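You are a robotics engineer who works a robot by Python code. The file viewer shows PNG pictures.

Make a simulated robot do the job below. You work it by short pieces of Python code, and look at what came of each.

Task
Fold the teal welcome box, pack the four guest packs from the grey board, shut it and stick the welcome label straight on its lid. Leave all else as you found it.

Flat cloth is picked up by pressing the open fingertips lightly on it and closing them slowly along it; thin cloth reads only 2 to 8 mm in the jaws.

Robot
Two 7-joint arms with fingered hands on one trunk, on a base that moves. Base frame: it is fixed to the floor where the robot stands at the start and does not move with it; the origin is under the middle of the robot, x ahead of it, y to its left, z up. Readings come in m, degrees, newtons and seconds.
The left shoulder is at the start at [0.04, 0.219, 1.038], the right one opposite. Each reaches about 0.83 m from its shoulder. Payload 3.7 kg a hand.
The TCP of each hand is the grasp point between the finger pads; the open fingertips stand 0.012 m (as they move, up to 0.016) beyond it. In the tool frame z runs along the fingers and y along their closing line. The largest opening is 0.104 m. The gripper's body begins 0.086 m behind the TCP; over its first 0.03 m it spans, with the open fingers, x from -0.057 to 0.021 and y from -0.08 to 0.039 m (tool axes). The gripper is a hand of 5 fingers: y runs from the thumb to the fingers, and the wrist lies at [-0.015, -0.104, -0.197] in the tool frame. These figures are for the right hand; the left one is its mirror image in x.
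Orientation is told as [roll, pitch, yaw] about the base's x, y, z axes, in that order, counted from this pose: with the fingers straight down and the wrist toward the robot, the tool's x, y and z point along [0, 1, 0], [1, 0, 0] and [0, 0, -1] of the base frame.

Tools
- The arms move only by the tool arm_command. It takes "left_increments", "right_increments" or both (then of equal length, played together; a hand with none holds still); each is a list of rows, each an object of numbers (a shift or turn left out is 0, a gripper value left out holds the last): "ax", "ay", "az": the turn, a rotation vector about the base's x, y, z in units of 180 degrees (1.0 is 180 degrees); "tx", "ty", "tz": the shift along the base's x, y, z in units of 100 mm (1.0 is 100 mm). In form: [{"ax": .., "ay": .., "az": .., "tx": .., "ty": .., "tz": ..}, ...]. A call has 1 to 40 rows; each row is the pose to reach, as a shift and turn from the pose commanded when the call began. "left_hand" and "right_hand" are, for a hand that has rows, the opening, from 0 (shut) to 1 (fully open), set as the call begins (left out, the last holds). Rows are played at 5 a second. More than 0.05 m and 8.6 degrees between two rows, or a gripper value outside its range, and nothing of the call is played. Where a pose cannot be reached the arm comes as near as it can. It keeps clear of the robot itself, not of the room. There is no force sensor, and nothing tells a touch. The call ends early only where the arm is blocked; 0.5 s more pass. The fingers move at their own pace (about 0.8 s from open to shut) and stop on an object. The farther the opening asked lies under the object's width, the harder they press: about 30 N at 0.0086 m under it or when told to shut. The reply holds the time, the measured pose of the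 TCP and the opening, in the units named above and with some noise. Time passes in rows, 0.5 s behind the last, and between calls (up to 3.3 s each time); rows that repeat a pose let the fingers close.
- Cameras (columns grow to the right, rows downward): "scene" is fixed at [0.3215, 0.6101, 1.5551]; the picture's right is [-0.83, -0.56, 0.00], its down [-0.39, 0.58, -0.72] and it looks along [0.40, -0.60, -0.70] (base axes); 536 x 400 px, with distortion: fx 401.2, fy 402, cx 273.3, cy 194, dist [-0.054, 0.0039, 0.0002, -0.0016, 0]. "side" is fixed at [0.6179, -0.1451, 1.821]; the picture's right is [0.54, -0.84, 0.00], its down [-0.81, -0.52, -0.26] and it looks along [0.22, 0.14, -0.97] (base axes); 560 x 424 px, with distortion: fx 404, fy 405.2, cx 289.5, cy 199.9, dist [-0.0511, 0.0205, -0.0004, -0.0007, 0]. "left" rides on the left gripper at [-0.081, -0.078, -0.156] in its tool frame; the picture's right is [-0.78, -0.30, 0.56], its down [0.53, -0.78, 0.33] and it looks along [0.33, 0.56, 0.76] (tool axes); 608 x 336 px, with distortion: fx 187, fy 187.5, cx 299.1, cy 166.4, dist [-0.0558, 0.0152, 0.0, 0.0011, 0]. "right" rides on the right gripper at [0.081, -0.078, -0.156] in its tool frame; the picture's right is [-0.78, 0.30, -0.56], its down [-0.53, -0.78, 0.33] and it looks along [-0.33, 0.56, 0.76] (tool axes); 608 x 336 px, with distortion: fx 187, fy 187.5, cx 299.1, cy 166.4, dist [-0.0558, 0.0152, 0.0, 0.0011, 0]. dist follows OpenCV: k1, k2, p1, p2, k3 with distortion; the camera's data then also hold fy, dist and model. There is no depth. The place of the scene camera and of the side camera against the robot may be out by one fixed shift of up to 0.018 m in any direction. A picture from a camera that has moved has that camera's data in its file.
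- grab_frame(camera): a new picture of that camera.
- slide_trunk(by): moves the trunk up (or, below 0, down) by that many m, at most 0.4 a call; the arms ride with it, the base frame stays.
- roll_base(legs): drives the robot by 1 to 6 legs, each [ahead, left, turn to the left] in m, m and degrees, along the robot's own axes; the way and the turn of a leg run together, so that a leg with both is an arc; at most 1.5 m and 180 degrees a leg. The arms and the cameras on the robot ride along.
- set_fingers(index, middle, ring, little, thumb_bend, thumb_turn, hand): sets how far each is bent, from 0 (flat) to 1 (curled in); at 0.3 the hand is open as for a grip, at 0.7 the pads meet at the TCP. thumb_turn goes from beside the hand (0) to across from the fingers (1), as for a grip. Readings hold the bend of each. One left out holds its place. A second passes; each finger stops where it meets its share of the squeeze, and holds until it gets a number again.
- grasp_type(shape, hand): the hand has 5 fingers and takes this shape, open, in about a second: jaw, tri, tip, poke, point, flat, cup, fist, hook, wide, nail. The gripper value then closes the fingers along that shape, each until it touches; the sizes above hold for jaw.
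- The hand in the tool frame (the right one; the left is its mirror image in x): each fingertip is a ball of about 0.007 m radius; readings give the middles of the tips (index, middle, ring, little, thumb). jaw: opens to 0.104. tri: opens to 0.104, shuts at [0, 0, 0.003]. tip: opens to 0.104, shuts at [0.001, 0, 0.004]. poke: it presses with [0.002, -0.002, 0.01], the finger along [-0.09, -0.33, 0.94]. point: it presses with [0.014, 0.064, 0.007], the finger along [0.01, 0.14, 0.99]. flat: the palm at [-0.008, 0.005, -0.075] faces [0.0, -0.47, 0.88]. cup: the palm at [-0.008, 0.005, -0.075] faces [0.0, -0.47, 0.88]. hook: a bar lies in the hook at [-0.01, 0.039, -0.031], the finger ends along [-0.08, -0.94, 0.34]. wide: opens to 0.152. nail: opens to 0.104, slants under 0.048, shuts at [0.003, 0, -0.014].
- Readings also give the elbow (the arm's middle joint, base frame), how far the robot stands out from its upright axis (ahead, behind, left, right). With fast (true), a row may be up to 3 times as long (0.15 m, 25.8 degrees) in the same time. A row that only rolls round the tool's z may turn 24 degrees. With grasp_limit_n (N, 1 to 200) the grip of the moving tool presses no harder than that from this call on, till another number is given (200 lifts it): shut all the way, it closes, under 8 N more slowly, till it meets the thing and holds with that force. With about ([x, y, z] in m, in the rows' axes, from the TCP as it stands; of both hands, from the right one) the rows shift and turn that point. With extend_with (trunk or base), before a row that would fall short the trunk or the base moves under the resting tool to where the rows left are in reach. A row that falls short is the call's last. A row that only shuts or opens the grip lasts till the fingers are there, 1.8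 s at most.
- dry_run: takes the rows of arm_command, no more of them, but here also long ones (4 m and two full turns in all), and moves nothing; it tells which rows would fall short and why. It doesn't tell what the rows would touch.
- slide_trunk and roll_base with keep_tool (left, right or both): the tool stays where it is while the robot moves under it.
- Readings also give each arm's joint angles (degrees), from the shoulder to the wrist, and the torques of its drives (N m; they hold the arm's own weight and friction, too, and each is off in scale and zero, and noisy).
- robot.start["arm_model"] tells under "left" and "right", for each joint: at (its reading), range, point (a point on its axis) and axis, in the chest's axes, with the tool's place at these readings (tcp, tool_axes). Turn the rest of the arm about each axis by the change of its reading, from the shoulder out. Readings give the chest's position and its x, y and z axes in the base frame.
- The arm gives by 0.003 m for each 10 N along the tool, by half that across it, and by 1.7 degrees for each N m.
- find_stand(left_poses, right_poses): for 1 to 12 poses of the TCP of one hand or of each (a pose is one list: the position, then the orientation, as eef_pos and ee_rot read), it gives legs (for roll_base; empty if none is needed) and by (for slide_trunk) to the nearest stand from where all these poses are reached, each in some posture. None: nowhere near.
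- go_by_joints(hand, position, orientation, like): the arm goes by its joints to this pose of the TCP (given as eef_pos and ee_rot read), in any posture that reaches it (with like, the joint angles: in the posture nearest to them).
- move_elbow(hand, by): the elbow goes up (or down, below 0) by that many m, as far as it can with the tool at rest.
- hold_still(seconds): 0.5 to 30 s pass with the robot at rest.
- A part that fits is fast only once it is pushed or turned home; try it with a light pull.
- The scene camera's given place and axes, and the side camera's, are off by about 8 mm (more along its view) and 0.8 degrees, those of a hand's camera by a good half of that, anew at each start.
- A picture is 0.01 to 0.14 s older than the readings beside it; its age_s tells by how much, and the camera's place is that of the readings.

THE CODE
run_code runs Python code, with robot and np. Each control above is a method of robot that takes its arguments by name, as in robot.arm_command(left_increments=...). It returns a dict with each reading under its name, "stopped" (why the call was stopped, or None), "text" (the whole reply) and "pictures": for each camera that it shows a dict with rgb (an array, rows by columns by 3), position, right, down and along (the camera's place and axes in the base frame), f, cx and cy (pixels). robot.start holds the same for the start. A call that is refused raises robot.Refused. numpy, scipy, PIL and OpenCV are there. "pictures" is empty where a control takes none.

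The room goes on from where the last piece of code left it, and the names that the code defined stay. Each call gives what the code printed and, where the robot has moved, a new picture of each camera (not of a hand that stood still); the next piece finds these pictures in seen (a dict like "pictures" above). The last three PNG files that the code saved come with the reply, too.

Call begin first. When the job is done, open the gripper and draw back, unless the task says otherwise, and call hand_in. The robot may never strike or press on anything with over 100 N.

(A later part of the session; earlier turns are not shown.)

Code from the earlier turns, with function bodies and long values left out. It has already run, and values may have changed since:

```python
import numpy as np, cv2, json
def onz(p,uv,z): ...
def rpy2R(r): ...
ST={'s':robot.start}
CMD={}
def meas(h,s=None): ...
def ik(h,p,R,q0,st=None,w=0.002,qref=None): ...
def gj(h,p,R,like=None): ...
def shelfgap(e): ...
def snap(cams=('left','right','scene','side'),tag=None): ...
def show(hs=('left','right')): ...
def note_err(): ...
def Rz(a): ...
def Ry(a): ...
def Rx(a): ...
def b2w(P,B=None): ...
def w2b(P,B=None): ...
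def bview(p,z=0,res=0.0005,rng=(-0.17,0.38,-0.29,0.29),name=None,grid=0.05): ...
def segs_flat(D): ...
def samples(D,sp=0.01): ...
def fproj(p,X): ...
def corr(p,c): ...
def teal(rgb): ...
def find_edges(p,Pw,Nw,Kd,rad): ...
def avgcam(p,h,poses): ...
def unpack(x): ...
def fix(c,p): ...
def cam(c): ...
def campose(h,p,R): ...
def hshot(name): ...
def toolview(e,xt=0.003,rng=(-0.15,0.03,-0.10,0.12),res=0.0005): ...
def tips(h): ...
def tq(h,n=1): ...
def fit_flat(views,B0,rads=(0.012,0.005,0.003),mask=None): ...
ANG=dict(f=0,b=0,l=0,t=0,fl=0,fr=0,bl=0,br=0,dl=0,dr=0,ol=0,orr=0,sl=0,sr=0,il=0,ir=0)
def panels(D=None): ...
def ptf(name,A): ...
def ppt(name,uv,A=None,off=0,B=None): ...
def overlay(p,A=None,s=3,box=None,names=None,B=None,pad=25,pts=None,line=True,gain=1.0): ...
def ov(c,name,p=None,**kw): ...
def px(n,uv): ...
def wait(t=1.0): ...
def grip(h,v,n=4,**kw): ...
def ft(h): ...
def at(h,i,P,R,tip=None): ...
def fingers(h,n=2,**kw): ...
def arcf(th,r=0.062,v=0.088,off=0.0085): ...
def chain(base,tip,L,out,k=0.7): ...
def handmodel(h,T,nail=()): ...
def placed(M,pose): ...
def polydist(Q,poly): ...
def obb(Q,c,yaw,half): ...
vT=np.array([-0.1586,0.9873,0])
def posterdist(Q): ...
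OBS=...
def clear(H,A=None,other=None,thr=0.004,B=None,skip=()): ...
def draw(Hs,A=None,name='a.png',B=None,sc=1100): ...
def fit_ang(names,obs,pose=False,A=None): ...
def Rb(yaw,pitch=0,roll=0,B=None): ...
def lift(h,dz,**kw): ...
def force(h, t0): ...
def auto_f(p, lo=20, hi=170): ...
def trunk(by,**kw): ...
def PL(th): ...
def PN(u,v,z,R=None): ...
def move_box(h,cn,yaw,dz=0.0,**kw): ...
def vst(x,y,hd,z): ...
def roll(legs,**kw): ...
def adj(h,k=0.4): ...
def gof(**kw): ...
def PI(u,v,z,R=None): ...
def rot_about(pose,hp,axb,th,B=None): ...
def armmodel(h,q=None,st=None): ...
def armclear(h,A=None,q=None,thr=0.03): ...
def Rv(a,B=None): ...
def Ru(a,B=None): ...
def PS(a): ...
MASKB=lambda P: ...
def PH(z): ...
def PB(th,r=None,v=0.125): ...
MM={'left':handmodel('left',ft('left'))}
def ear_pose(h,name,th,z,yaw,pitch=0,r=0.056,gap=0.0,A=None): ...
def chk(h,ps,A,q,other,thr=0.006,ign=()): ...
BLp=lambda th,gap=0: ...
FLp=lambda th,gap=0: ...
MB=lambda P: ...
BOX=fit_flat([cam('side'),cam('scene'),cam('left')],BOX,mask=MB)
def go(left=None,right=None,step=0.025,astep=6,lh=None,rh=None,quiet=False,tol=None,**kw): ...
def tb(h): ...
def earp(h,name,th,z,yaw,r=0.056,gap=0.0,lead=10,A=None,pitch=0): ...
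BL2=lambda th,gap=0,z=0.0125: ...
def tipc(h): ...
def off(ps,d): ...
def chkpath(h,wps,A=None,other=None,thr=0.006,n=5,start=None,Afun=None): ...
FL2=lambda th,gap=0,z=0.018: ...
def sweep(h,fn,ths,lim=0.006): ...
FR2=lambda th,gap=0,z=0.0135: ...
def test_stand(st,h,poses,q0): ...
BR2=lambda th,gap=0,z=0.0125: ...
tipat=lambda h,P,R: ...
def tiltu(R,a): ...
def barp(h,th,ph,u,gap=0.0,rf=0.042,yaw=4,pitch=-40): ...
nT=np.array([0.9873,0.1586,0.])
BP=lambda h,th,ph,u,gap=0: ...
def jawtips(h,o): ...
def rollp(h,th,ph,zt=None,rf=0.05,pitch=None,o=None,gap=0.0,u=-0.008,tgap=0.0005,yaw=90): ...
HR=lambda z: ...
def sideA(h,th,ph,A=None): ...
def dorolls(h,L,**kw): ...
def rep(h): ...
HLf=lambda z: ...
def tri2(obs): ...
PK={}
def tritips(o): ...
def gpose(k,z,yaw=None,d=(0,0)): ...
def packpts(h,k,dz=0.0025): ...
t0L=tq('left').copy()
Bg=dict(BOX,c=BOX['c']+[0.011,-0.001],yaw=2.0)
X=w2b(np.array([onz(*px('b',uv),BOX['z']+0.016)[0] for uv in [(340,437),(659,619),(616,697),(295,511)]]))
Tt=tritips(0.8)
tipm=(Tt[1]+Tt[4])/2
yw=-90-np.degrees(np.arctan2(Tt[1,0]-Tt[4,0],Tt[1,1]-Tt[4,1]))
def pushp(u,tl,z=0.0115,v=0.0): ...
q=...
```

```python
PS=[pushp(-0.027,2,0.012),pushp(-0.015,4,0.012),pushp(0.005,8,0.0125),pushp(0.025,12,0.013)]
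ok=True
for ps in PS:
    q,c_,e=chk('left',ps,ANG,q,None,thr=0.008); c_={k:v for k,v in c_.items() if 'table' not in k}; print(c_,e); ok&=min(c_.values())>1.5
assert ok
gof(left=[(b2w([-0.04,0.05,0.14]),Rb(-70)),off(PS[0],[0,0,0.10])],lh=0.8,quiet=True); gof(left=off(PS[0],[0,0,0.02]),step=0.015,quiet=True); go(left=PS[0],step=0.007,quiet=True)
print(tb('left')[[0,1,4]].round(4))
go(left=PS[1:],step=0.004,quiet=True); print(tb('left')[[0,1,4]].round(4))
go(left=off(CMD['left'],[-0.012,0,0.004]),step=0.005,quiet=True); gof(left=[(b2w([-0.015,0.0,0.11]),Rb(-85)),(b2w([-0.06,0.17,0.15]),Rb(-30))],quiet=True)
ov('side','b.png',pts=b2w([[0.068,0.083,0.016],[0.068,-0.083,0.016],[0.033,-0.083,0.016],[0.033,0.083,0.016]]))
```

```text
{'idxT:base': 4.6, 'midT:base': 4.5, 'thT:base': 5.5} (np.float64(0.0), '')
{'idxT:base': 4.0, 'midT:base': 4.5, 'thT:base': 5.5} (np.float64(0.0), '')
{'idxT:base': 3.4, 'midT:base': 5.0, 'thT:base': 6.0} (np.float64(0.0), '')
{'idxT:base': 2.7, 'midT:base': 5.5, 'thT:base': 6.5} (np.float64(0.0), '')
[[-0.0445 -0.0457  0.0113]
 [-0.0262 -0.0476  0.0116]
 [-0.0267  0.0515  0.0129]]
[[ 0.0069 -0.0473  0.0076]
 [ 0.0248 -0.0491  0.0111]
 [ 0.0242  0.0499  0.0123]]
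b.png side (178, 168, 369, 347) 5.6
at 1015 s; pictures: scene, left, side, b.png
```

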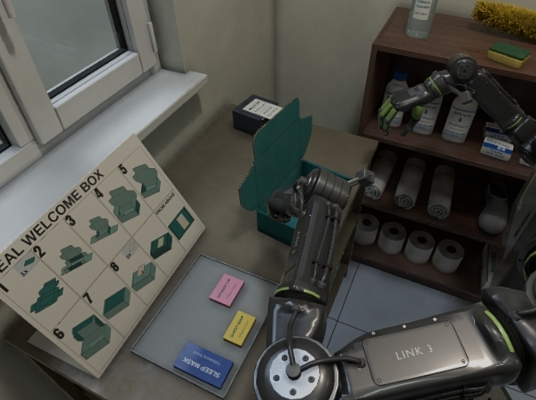

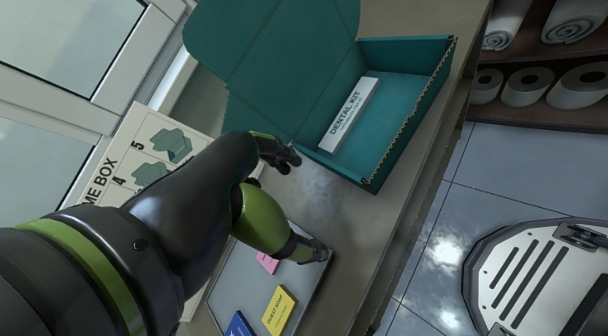

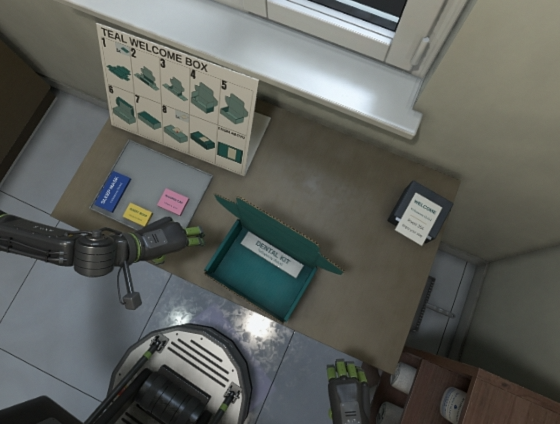

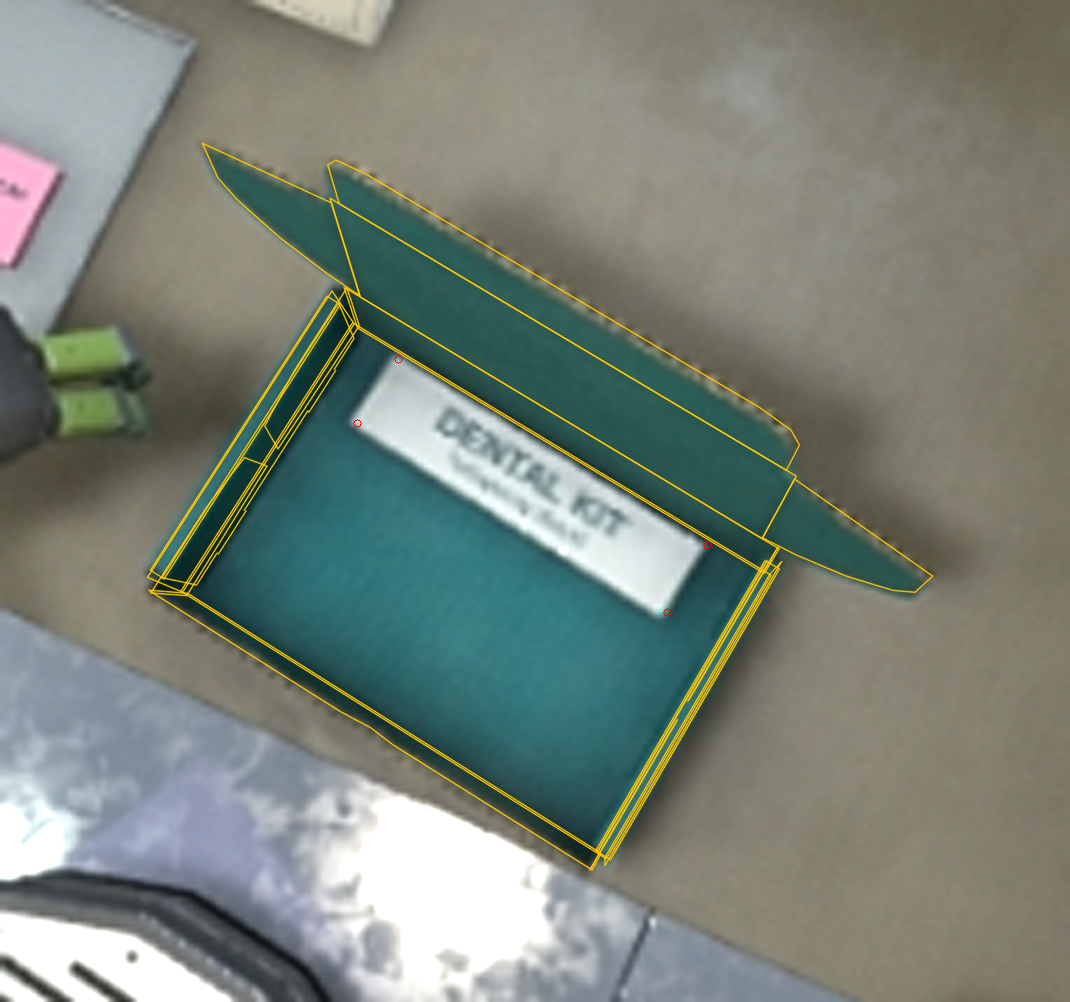

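```python
INB={}
def inbox(k,c,lu,lv,z0,z1):
    INB[k]=(c,lu,lv,z0,z1); OBS[k]=lambda Q,c=c: obb(Q,b2w([c[0],c[1],(z0+z1)/2]),BOX['yaw'],[lu/2,lv/2,(z1-z0)/2])
inbox('dental',(0.0495,0.002),0.036,0.167,0,0.016)
q=np.array([60,2,-80,80,23,-82,76.])
for o in (0.48,0.55):
  MM['left']=handmodel('left',tritips(o))
  for u in (-0.014,-0.018,-0.022):
    for z in (0.0135,0.05):
        q,c_,e=chk('left',(b2w([u,-0.052,z]),Rb(0)),ANG,q,None,thr=0.008); print(o,u,z,np.round(q),{k:v for k,v in c_.items() if 'table' not in k and 'base' not in k},e)
```

```text
0.48 -0.014 0.0135 [ 60.  -7. -81.  69.  22. -81.  77.] {'idx2:dental': -2.1, 'idxT:dental': -2.1, 'mid2:dental': -7.6, 'midT:dental': -7.6} (np.float64(0.0), '')
0.48 -0.014 0.05 [ 63.  -6. -79.  73.  24. -85.  76.] {} (np.float64(0.0), '')
0.48 -0.018 0.0135 [ 60.  -7. -81.  70.  22. -82.  78.] {'th1:f': 5.1, 'idx2:dental': 1.2, 'idxT:dental': 1.2, 'mid2:dental': -3.6, 'midT:dental': -3.6} (np.float64(0.0), '')
0.48 -0.018 0.05 [ 63.  -6. -79.  74.  24. -86.  76.] {} (np.float64(0.0), '')
0.48 -0.022 0.0135 [ 60.  -6. -81.  71.  21. -82.  78.] {'th1:f': 1.1, 'th2:f': 4.1, 'thT:f': 4.4, 'idx2:dental': 4.9, 'idxT:dental': 4.9, 'mid2:dental': -0.4, 'midT:dental': 0.4} (np.float64(0.0), '')
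0.48 -0.022 0.05 [ 62.  -6. -79.  75.  24. -87.  77.] {'th2:f': 6.9, 'thT:f': 6.9} (np.float64(0.0), '')
0.55 -0.014 0.0135 [ 60.  -7. -81.  69.  22. -81.  77.] {'th1:f': 7.5, 'idx2:dental': -3.0, 'idxT:dental': -3.0, 'mid2:dental': -7.1, 'midT:dental': -7.1} (np.float64(0.0), '')
0.55 -0.014 0.05 [ 63.  -6. -79.  73.  24. -85.  76.] {} (np.float64(0.0), '')
0.55 -0.018 0.0135 [ 60.  -7. -81.  70.  22. -82.  78.] {'th1:f': 3.5, 'th2:f': 5.5, 'thT:f': 5.5, 'idx2:dental': -1.1, 'idxT:dental': -1.1, 'mid2:dental': -6.8, 'midT:dental': -6.8} (np.float64(0.0), '')
0.55 -0.018 0.05 [ 63.  -6. -79.  74.  24. -86.  76.] {} (np.float64(0.0), '')
0.55 -0.022 0.0135 [ 60.  -6. -81.  71.  21. -82.  78.] {'th1:f': -0.5, 'th2:f': 1.5, 'thT:f': 1.5, 'idx2:dental': 2.2, 'idxT:dental': 2.2, 'mid2:dental': -2.9, 'midT:dental': -2.9} (np.float64(0.0), '')
0.55 -0.022 0.05 [ 62.  -6. -79.  75.  24. -87.  77.] {'th2:f': 4.0, 'thT:f': 4.0} (np.float64(0.0), '')
at 1015 s; pictures: none, as the robot has not moved
```

```python
def pick(k,o,zt,yaw=0,d=(0,0),lim=8):
    g=lambda z: gpose(k,z,yaw,d)
    gof(left=[g(0.86)],lh=o,quiet=True); gof(left=g(zt+0.02),step=0.015,quiet=True); t0=tq('left').copy()
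    go(left=g(zt),step=0.006,quiet=True); F=force('left',t0); print('at',meas('left')[0].round(4),F)
    assert np.linalg.norm(F)<5
    grip('left',0.0,10,grasp_limit_n=lim); w=ST['s']['left_opening']; lift('left',0.03,step=0.008); print('opening',w,ST['s']['left_opening'],ft('left')[[0,1,4]].round(4).tolist())
MM['left']=handmodel('left',tritips(0.58)); q=np.array([64,5,-80,70,80,-55,-40.])
for v in (-0.030,-0.034):
    q,c_,e=chk('left',(b2w([-0.012,v,0.0135]),Rb(-90)),ANG,q,None,thr=0.012); print(v,np.round(q),{k:v for k,v in c_.items() if 'table' not in k and 'base' not in k},e)
gof(left=(np.array([0.62,0.24,0.90]),rpy2R([0,0,0])),quiet=True)
pick('pink',0.62,0.778,d=(0.001,0.001))
ov('left','c.png',box=(200,100,420,300),line=False,gain=1.1)
```

```text
-0.03 [ 65.   2. -75.  54.  88. -59. -48.] {'mid1:fr': 10.9, 'mid2:fr': 10.9, 'mid1:ir': 7.1, 'mid2:ir': 7.1} (np.float64(0.0), '')
-0.034 [ 65.   1. -75.  53.  88. -59. -48.] {'mid1:fr': 7.1, 'mid2:fr': 7.1, 'mid1:br': 8.9, 'mid2:br': 8.9, 'mid1:orr': 10.2, 'mid2:orr': 10.2, 'mid1:ir': 3.1, 'mid2:ir': 3.1} (np.float64(0.0), '')
at [0.6821 0.2707 0.779 ] [ 0.4 -1.   0.4]
opening 0.0456 0.0456 [[-0.0089, 0.0298, 0.0036], [0.0086, 0.0286, 0.0038], [0.0004, -0.0334, 0.0031]]
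c.png left (200, 100, 420, 300) 5.0
at 1026 s; pictures: scene, left, side, c.png
```

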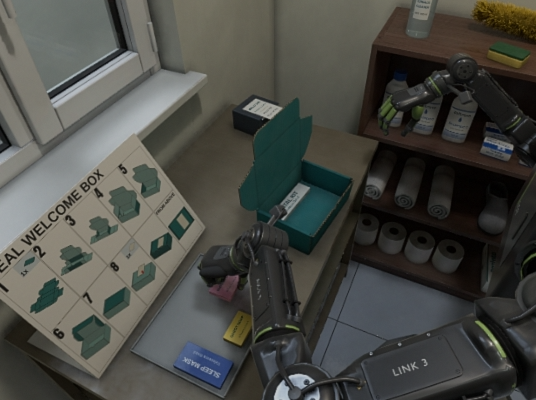

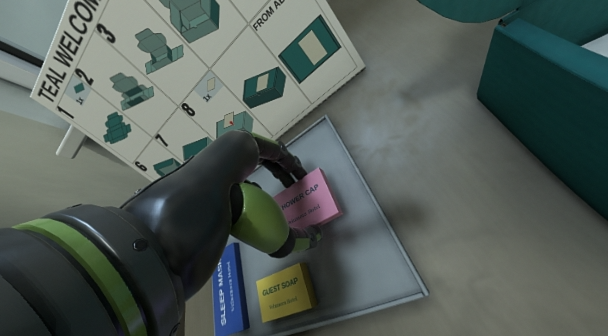

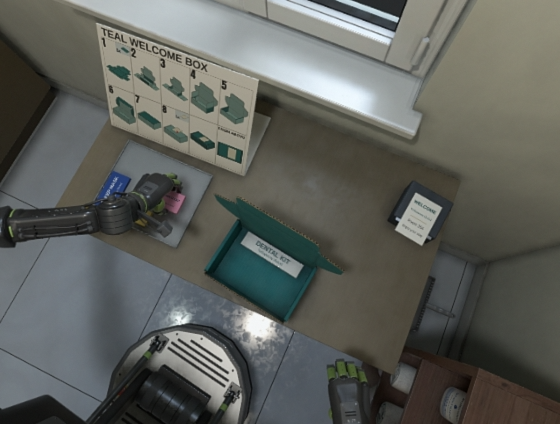

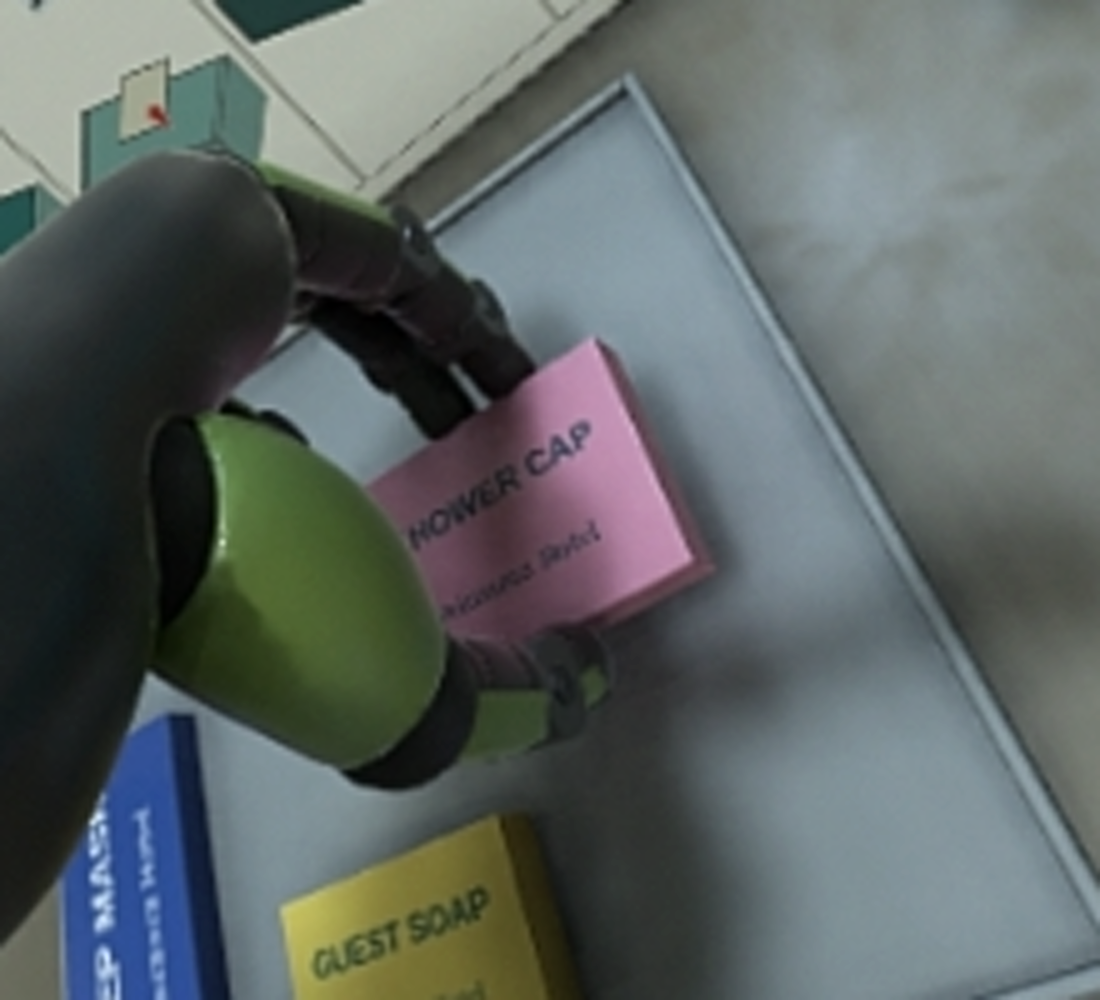

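```python
def place(uv,zrel,o,yaw=-90):
    P=lambda z:(b2w([uv[0],uv[1],z]),Rb(yaw))
    gof(left=[(np.r_[CMD['left'][0][:2]+[-0.02,-0.02],0.87],CMD['left'][1]),(np.array([0.62,0.19,0.905]),Rb(yaw*0.55)),(b2w([uv[0]-0.015,uv[1]+0.03,0.125]),Rb(yaw*0.95)),P(0.10)],step=0.02,quiet=True)
    print('opening',ST['s']['left_opening'])
    gof(left=P(zrel+0.012),step=0.012,quiet=True); t0=tq('left').copy()
    for z in (zrel+0.004,zrel):
        go(left=P(z),step=0.004,quiet=True); print(round(z,4),force('left',t0),w2b(meas('left')[0]).round(4))
    grip('left',o,5); go(left=P(zrel+0.035),step=0.008,quiet=True); adj('left')
    gof(left=[P(0.11),(b2w([-0.06,0.17,0.15]),Rb(-35))],quiet=True)
place((-0.012,-0.031),0.0125,0.57)
inbox('pink',(-0.012,-0.029),0.069,0.049,0,0.013)
def cornerpts(k): c,lu,lv,z0,z1=INB[k]; return b2w([[c[0]+a*lu/2,c[1]+b*lv/2,z1] for a,b in((1,1),(1,-1),(-1,-1),(-1,1))])
ov('side','b.png',pts=cornerpts('pink')); ov('scene','a.png',box=(125,245,290,400),line=False,gain=1.2)
```

```text
opening 0.0459
0.0165 [ 0.3 -0.6 -0.6] [-0.0125 -0.0303  0.0172]
0.0125 [ 0.3 -0.1 -0.4] [-0.0128 -0.0308  0.0128]
b.png side (178, 168, 369, 347) 5.6
a.png scene (125, 245, 290, 400) 6.5
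at 1042 s; pictures: scene, left, side, b.png, a.png
```

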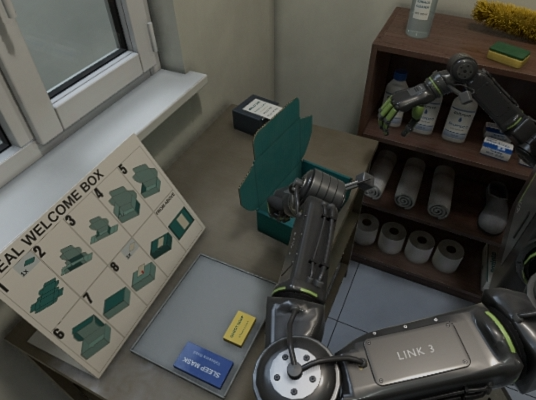

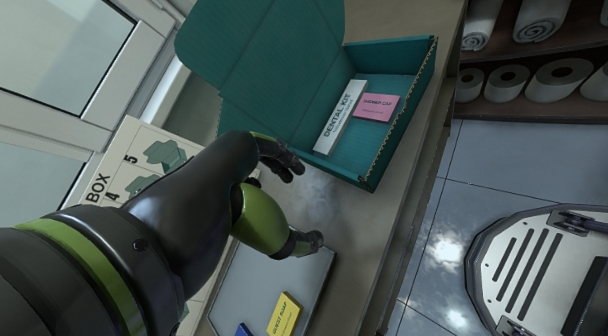

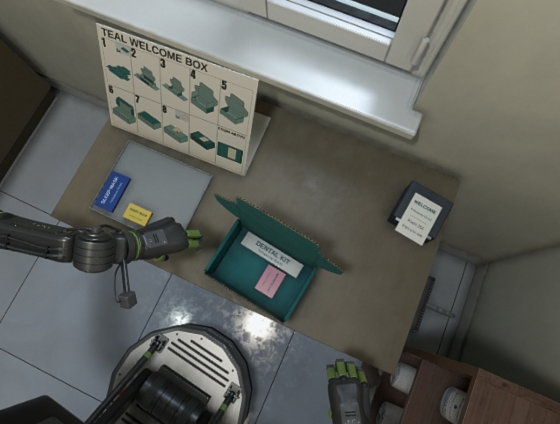

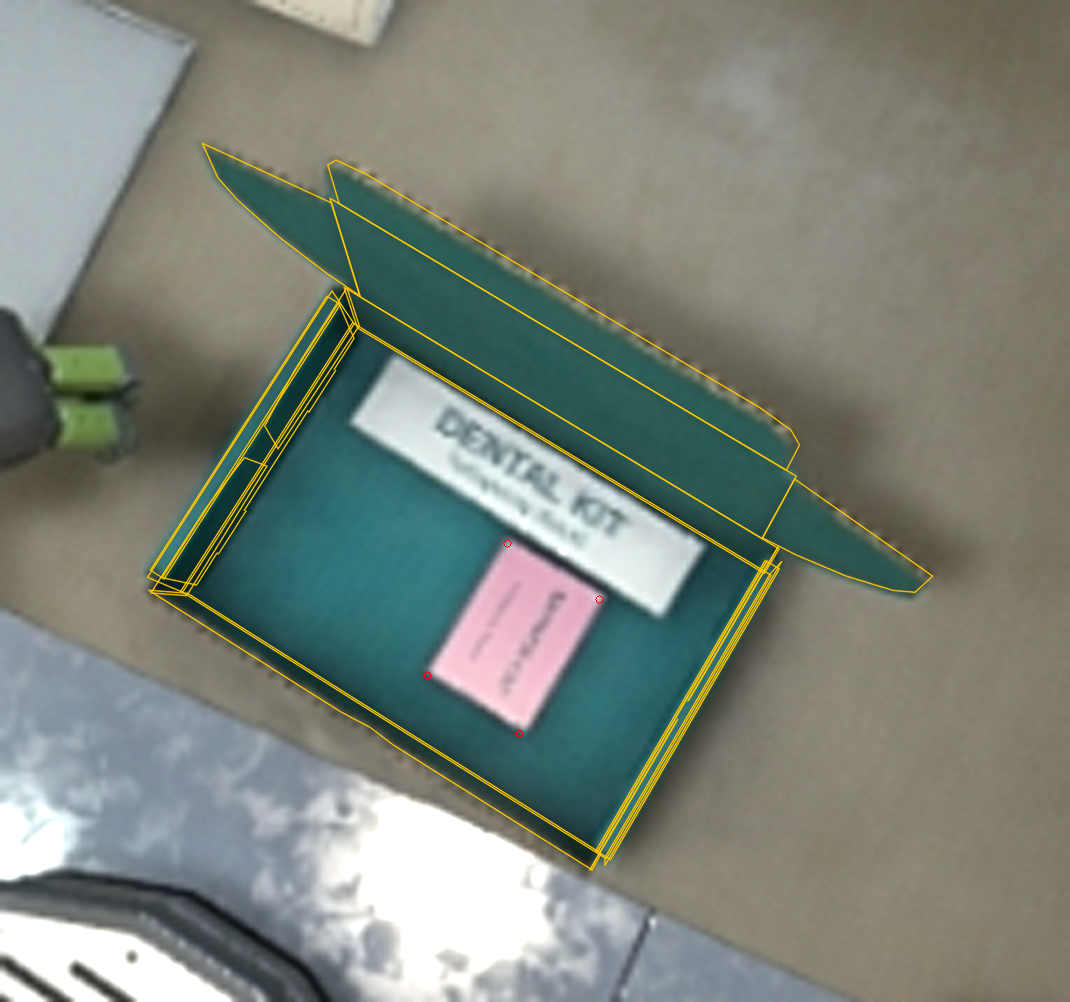

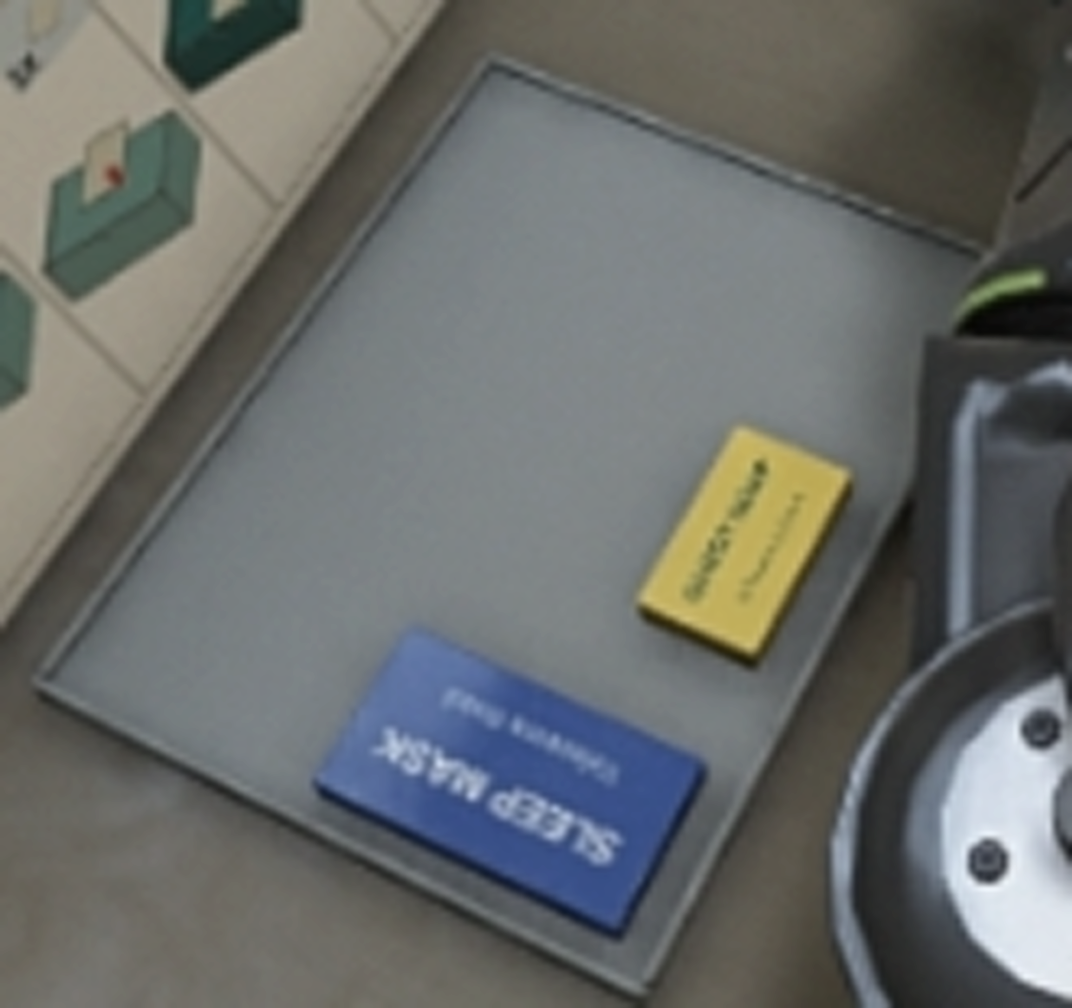

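```python
ov('side','c.png',box=(85,130,220,255),line=False,gain=1.1)
X=np.array([tri2([px('c',s_),px('a',c_)])[0] for s_,c_ in [((222,326),(316,781)),((361,386),(414,625)),((214,655),(706,765)),((77,595),(619,925))]]); print(X.round(4))
PK['blue']['c']=X.mean(0); T4=np.array([[0.7562,0.4855,0.7715],[0.7992,0.2251,0.7706],[0.5865,0.19,0.7708],tri2([px('c',(34,627)),px('a',(645,1000))])[0]])
print('tray nT',(T4@nT).round(4),'vT',(T4@vT).round(4),T4[3])
print('blue nT',(X@nT).round(4),'vT',(X@vT).round(4)); Y=np.array([[0.5871,0.2906,0.7816],[0.5759,0.3567,0.7827],[0.6153,0.3637,0.78]]); print('yellow nT',(Y@nT).round(4),(Y@vT).round(4))
MM['left']=handmodel('left',tritips(0.49)); q=np.array([64,5,-80,70,80,-55,-40.])
for v in (0.046,0.050,0.054):
    q,c_,e=chk('left',(b2w([-0.012,v,0.015]),Rb(-90)),ANG,q,None,thr=0.012); print(v,np.round(q),{k:v for k,v in c_.items() if 'table' not in k and 'base' not in k},e)
```

```text
c.png side (85, 130, 220, 255) 8
[[0.659  0.4602 0.7814]
 [0.6686 0.4073 0.7796]
 [0.5683 0.3909 0.778 ]
 [0.5593 0.4418 0.7808]]
tray nT [0.8236 0.8248 0.6092 0.6073] vT [0.3594 0.0955 0.0946 0.36  ] [0.5426 0.4518 0.7726]
blue nT [0.7236 0.7247 0.6231 0.6223] vT [0.3498 0.2961 0.2958 0.3475]
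yellow nT [0.6257 0.6252 0.6652] [0.1938 0.2608 0.2615]
0.046 [ 64.  14. -74.  65.  90. -61. -49.] {'th1:fl': 10.6, 'th1:sl': 8.9, 'th2:sl': 11.9, 'th1:il': 7.4, 'th2:il': 10.4, 'idx2:pink': 4.4, 'idxT:pink': 4.4, 'mid2:pink': -1.3, 'midT:pink': -1.3} (np.float64(0.0), '')
0.05 [ 63.  15. -74.  66.  90. -61. -50.] {'th1:fl': 6.6, 'th2:fl': 9.6, 'th1:ol': 10.8, 'th1:sl': 5.1, 'th2:sl': 8.1, 'th1:il': 3.4, 'th2:il': 6.4, 'thT:il': 9.0, 'idx2:pink': 7.5, 'idxT:pink': 7.5, 'mid2:pink': 2.0, 'midT:pink': 2.0} (np.float64(0.0), '')
0.054 [ 63.  15. -73.  66.  90. -61. -50.] {'th1:fl': 2.6, 'th2:fl': 5.6, 'thT:fl': 8.1, 'th1:ol': 6.8, 'th2:ol': 9.8, 'thT:ol': 11.8, 'th1:sl': 1.1, 'th2:sl': 4.6, 'th1:il': -0.6, 'th2:il': 2.4, 'thT:il': 5.0, 'idx2:pink': 10.9, 'idxT:pink': 10.9, 'mid2:pink': 5.7, 'midT:pink': 5.7} (np.float64(0.0), '')
at 1042 s; pictures: c.png
```

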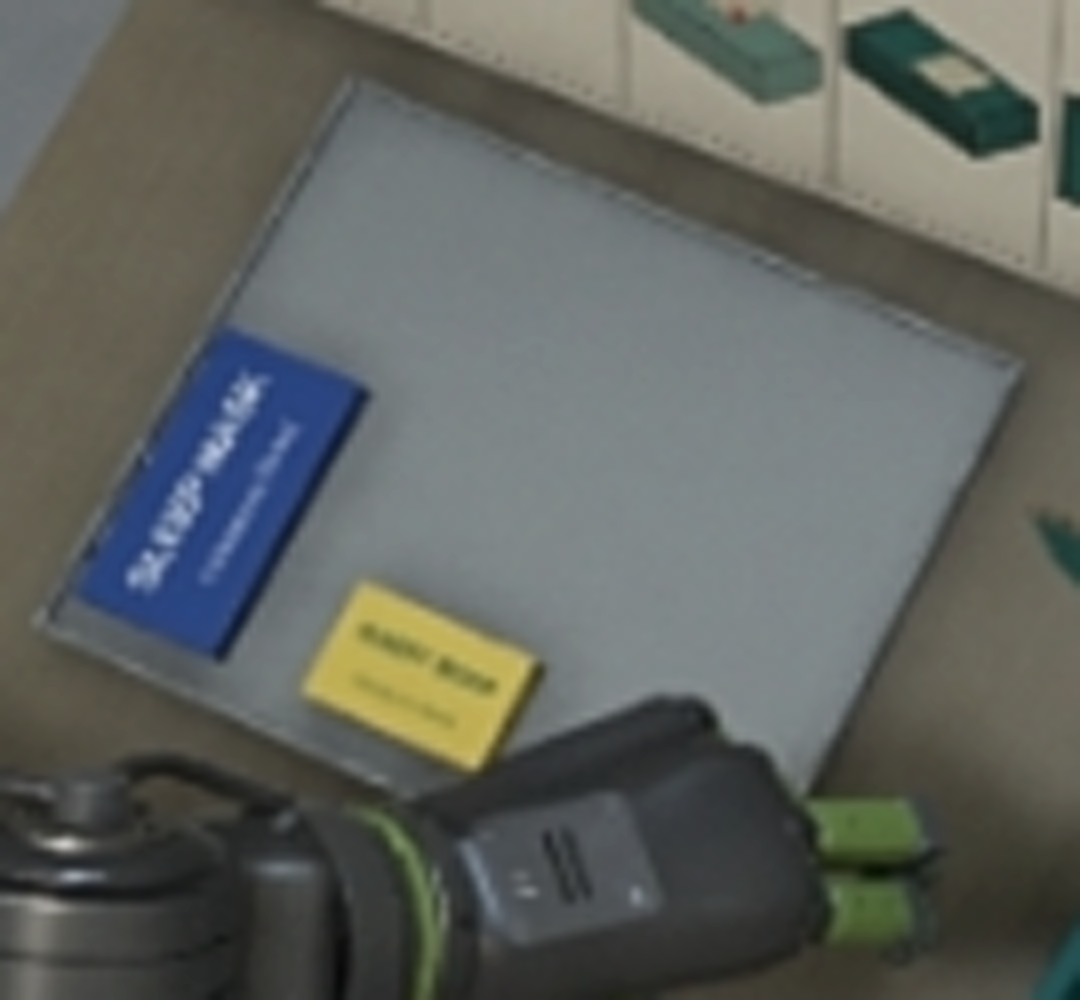

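```python
gof(left=(np.array([0.59,0.27,0.90]),rpy2R([0,0,0])),quiet=True)
pick('yellow',0.50,0.781,d=(0.0015,0.001))
ov('left','c.png',box=(200,100,420,300),line=False,gain=1.1)
```

```text
at [0.604  0.329  0.7833] [ 0.7 -0.1 -0.7]
opening 0.036 0.0355 [[-0.0092, 0.0251, 0.0042], [0.0078, 0.0253, 0.0037], [-0.0001, -0.0272, 0.003]]
c.png left (200, 100, 420, 300) 5.0
at 1052 s; pictures: scene, left, side, c.png
```

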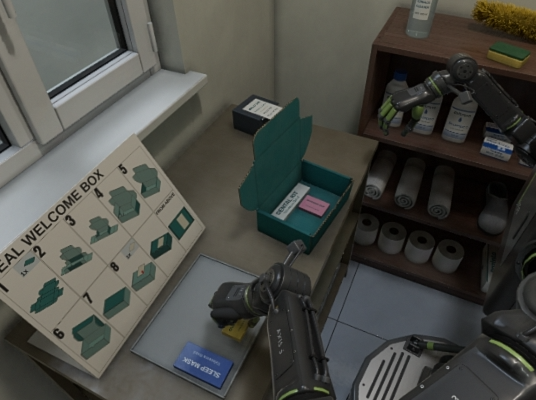

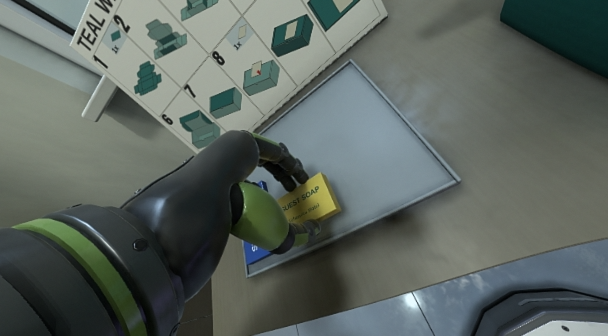

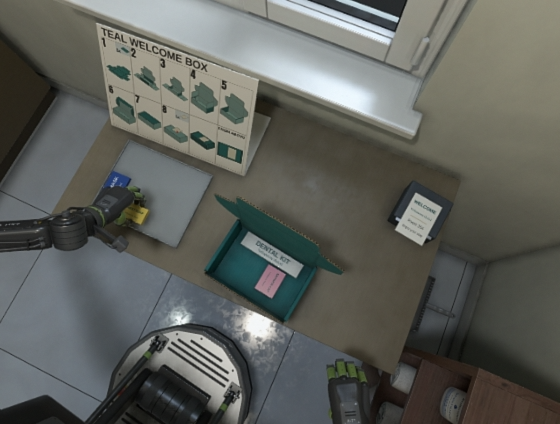

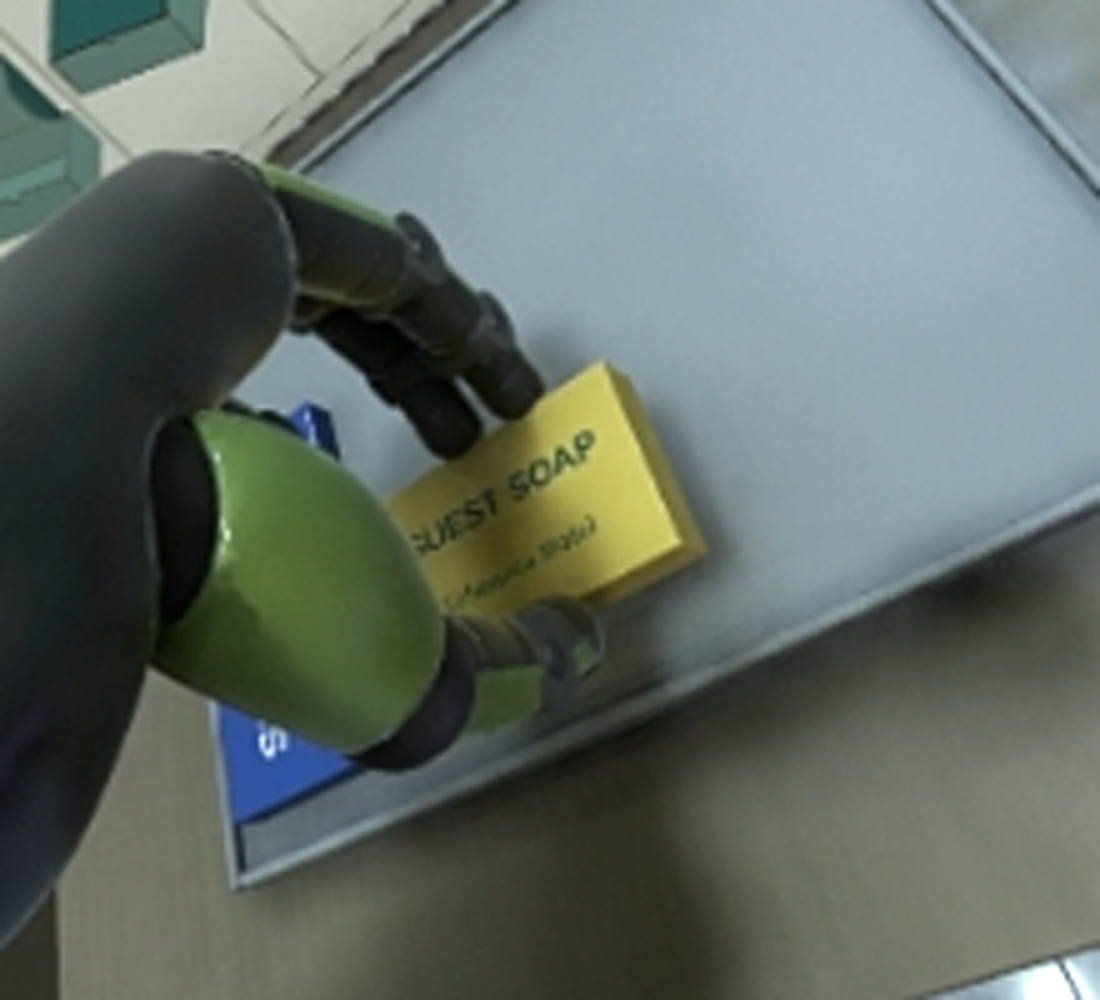

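```python
g=lambda z: gpose('yellow',z,0,(0.0365,-0.02))
go(left=[g(0.80),g(0.7815)],step=0.008,quiet=True); grip('left',0.49,5); t0L=tq('left').copy()
go(left=g(0.7775),step=0.004,quiet=True); print(meas('left')[0].round(4),force('left',t0L))
grip('left',0.0,10,grasp_limit_n=8); lift('left',0.03,step=0.008); print(ST['s']['left_opening'])
ov('left','c.png',box=(200,100,420,300),line=False,gain=1.1)
assert 0.033<ST['s']['left_opening']<0.042
place((-0.012,0.050),0.013,0.46)
inbox('yellow',(-0.012,0.051),0.067,0.039,0,0.016)
ov('side','b.png',pts=cornerpts('yellow'))
```

```text
[0.6409 0.3144 0.7783] [ 1.3  0.2 -2. ]
0.0387
c.png left (200, 100, 420, 300) 5.0
opening 0.0386
0.017 [-0.6 -1.  -1.1] [-0.0114  0.0497  0.0172]
0.013 [ 0.2 -1.4 -1.2] [-0.0104  0.0493  0.0141]
b.png side (178, 168, 369, 347) 5.6
at 1076 s; pictures: scene, left, side, c.png, b.png
```

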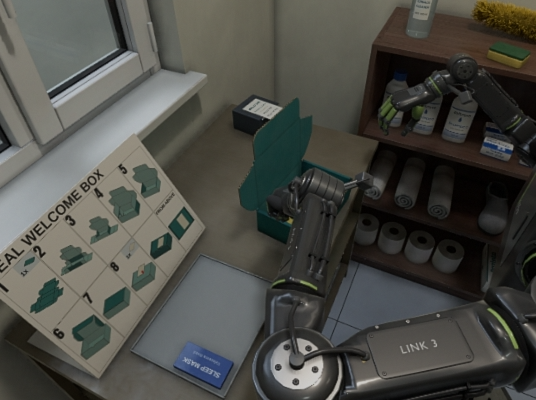

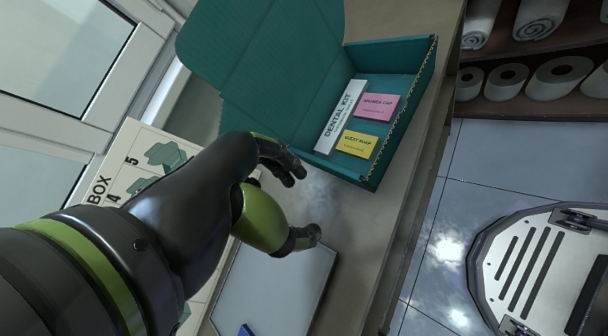

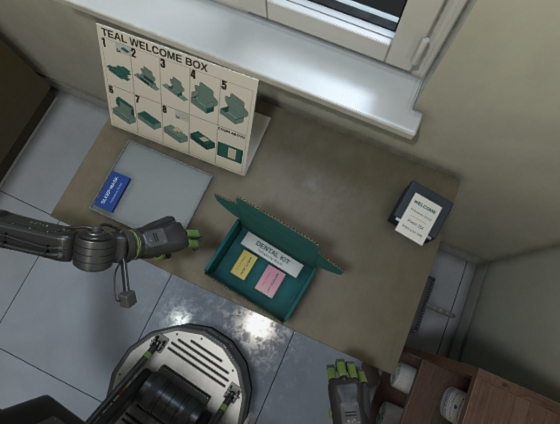

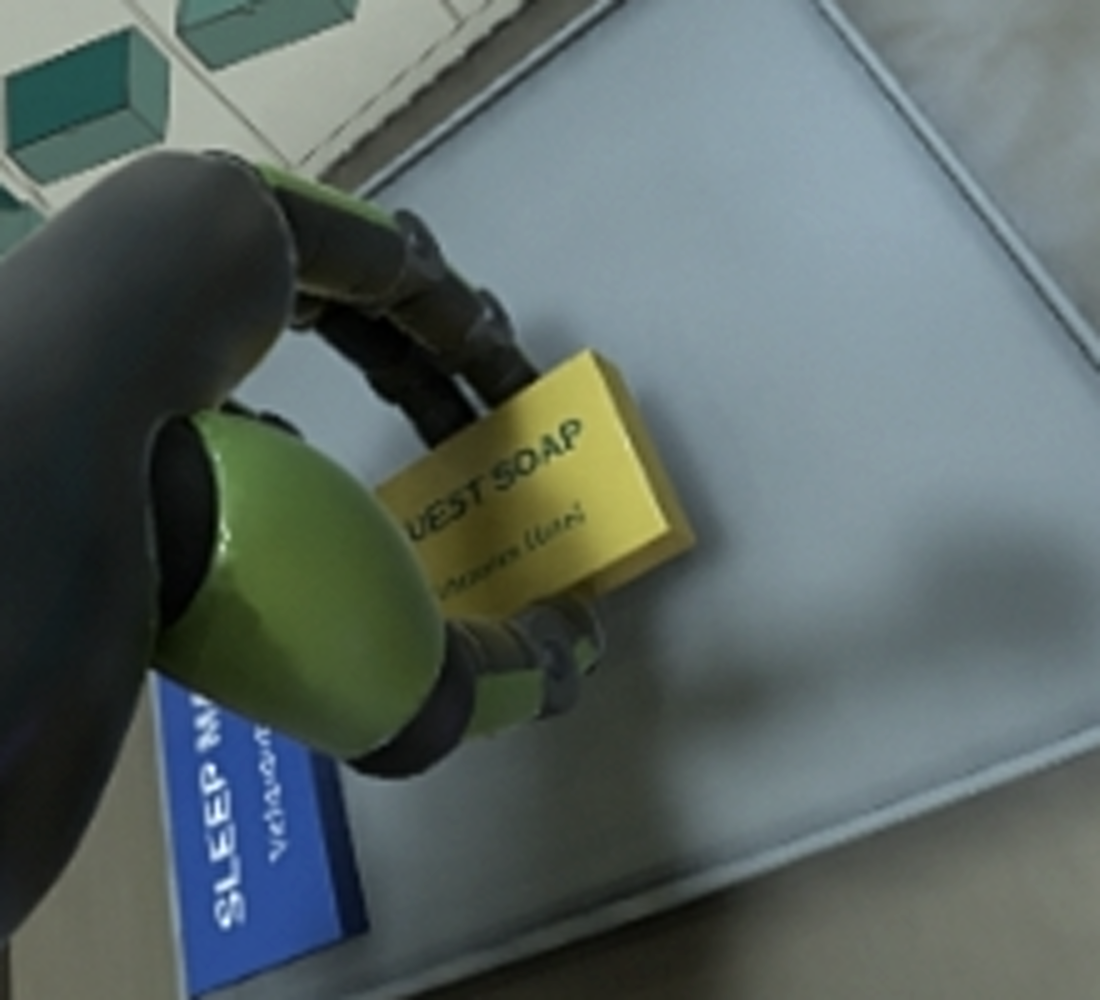

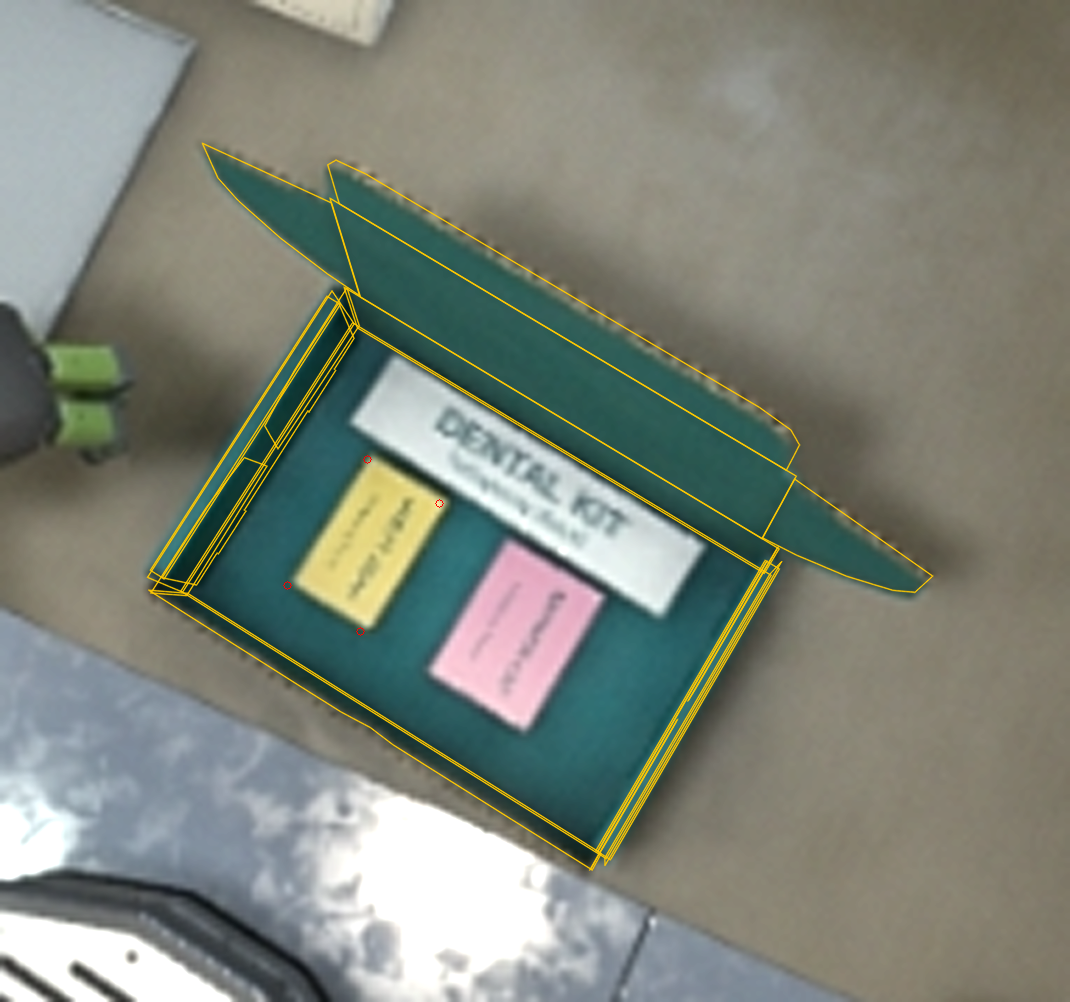

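```python
PK['blue']['yaw']=9.3
MM['left']=handmodel('left',tritips(0.61)); q=np.array([64,5,-80,70,80,-55,-40.])
q,c_,e=chk('left',(b2w([0.003,0.042,0.029]),Rb(-90)),ANG,q,None,thr=0.012); print(np.round(q),c_,e)
g=lambda z,d=(0,0): gpose('blue',z,-90,d)
gof(left=[(np.array([0.60,0.33,0.91]),rpy2R([0,0,-60])),g(0.86)],lh=0.64,quiet=True); gof(left=g(0.80),step=0.015,quiet=True); t0L=tq('left').copy()
go(left=g(0.7825),step=0.005,quiet=True); print(meas('left')[0].round(4),force('left',t0L))
grip('left',0.0,12,grasp_limit_n=3); print(ST['s']['left_opening'],ft('left')[[0,1,4]].round(4).tolist())
go(left=g(0.7825,(0.012,-0.04)),step=0.005,quiet=True); print(ST['s']['left_opening'])
grip('left',0.63,5,grasp_limit_n=8)
ov('left','c.png',box=(200,100,420,300),line=False,gain=1.1); ov('side','a.png',box=(85,130,220,255),line=False,gain=1.1)
```

```text
[ 66.  12. -72.  61.  91. -63. -51.] {'th1:sl': 10.8, 'th1:il': 10.6, 'idxT:pink': 7.7, 'midT:pink': 7.1, 'thT:yellow': 7.2} (np.float64(0.0), '')
[0.6151 0.4225 0.7823] [ 0.4 -0.1  0.9]
0.0508 [[-0.0086, 0.032, 0.0038], [0.0075, 0.0319, 0.004], [-0.0004, -0.0336, 0.0025]]
0.0495
c.png left (200, 100, 420, 300) 5.0
a.png side (85, 130, 220, 255) 8
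at 1089 s; pictures: scene, left, side, c.png, a.png
```

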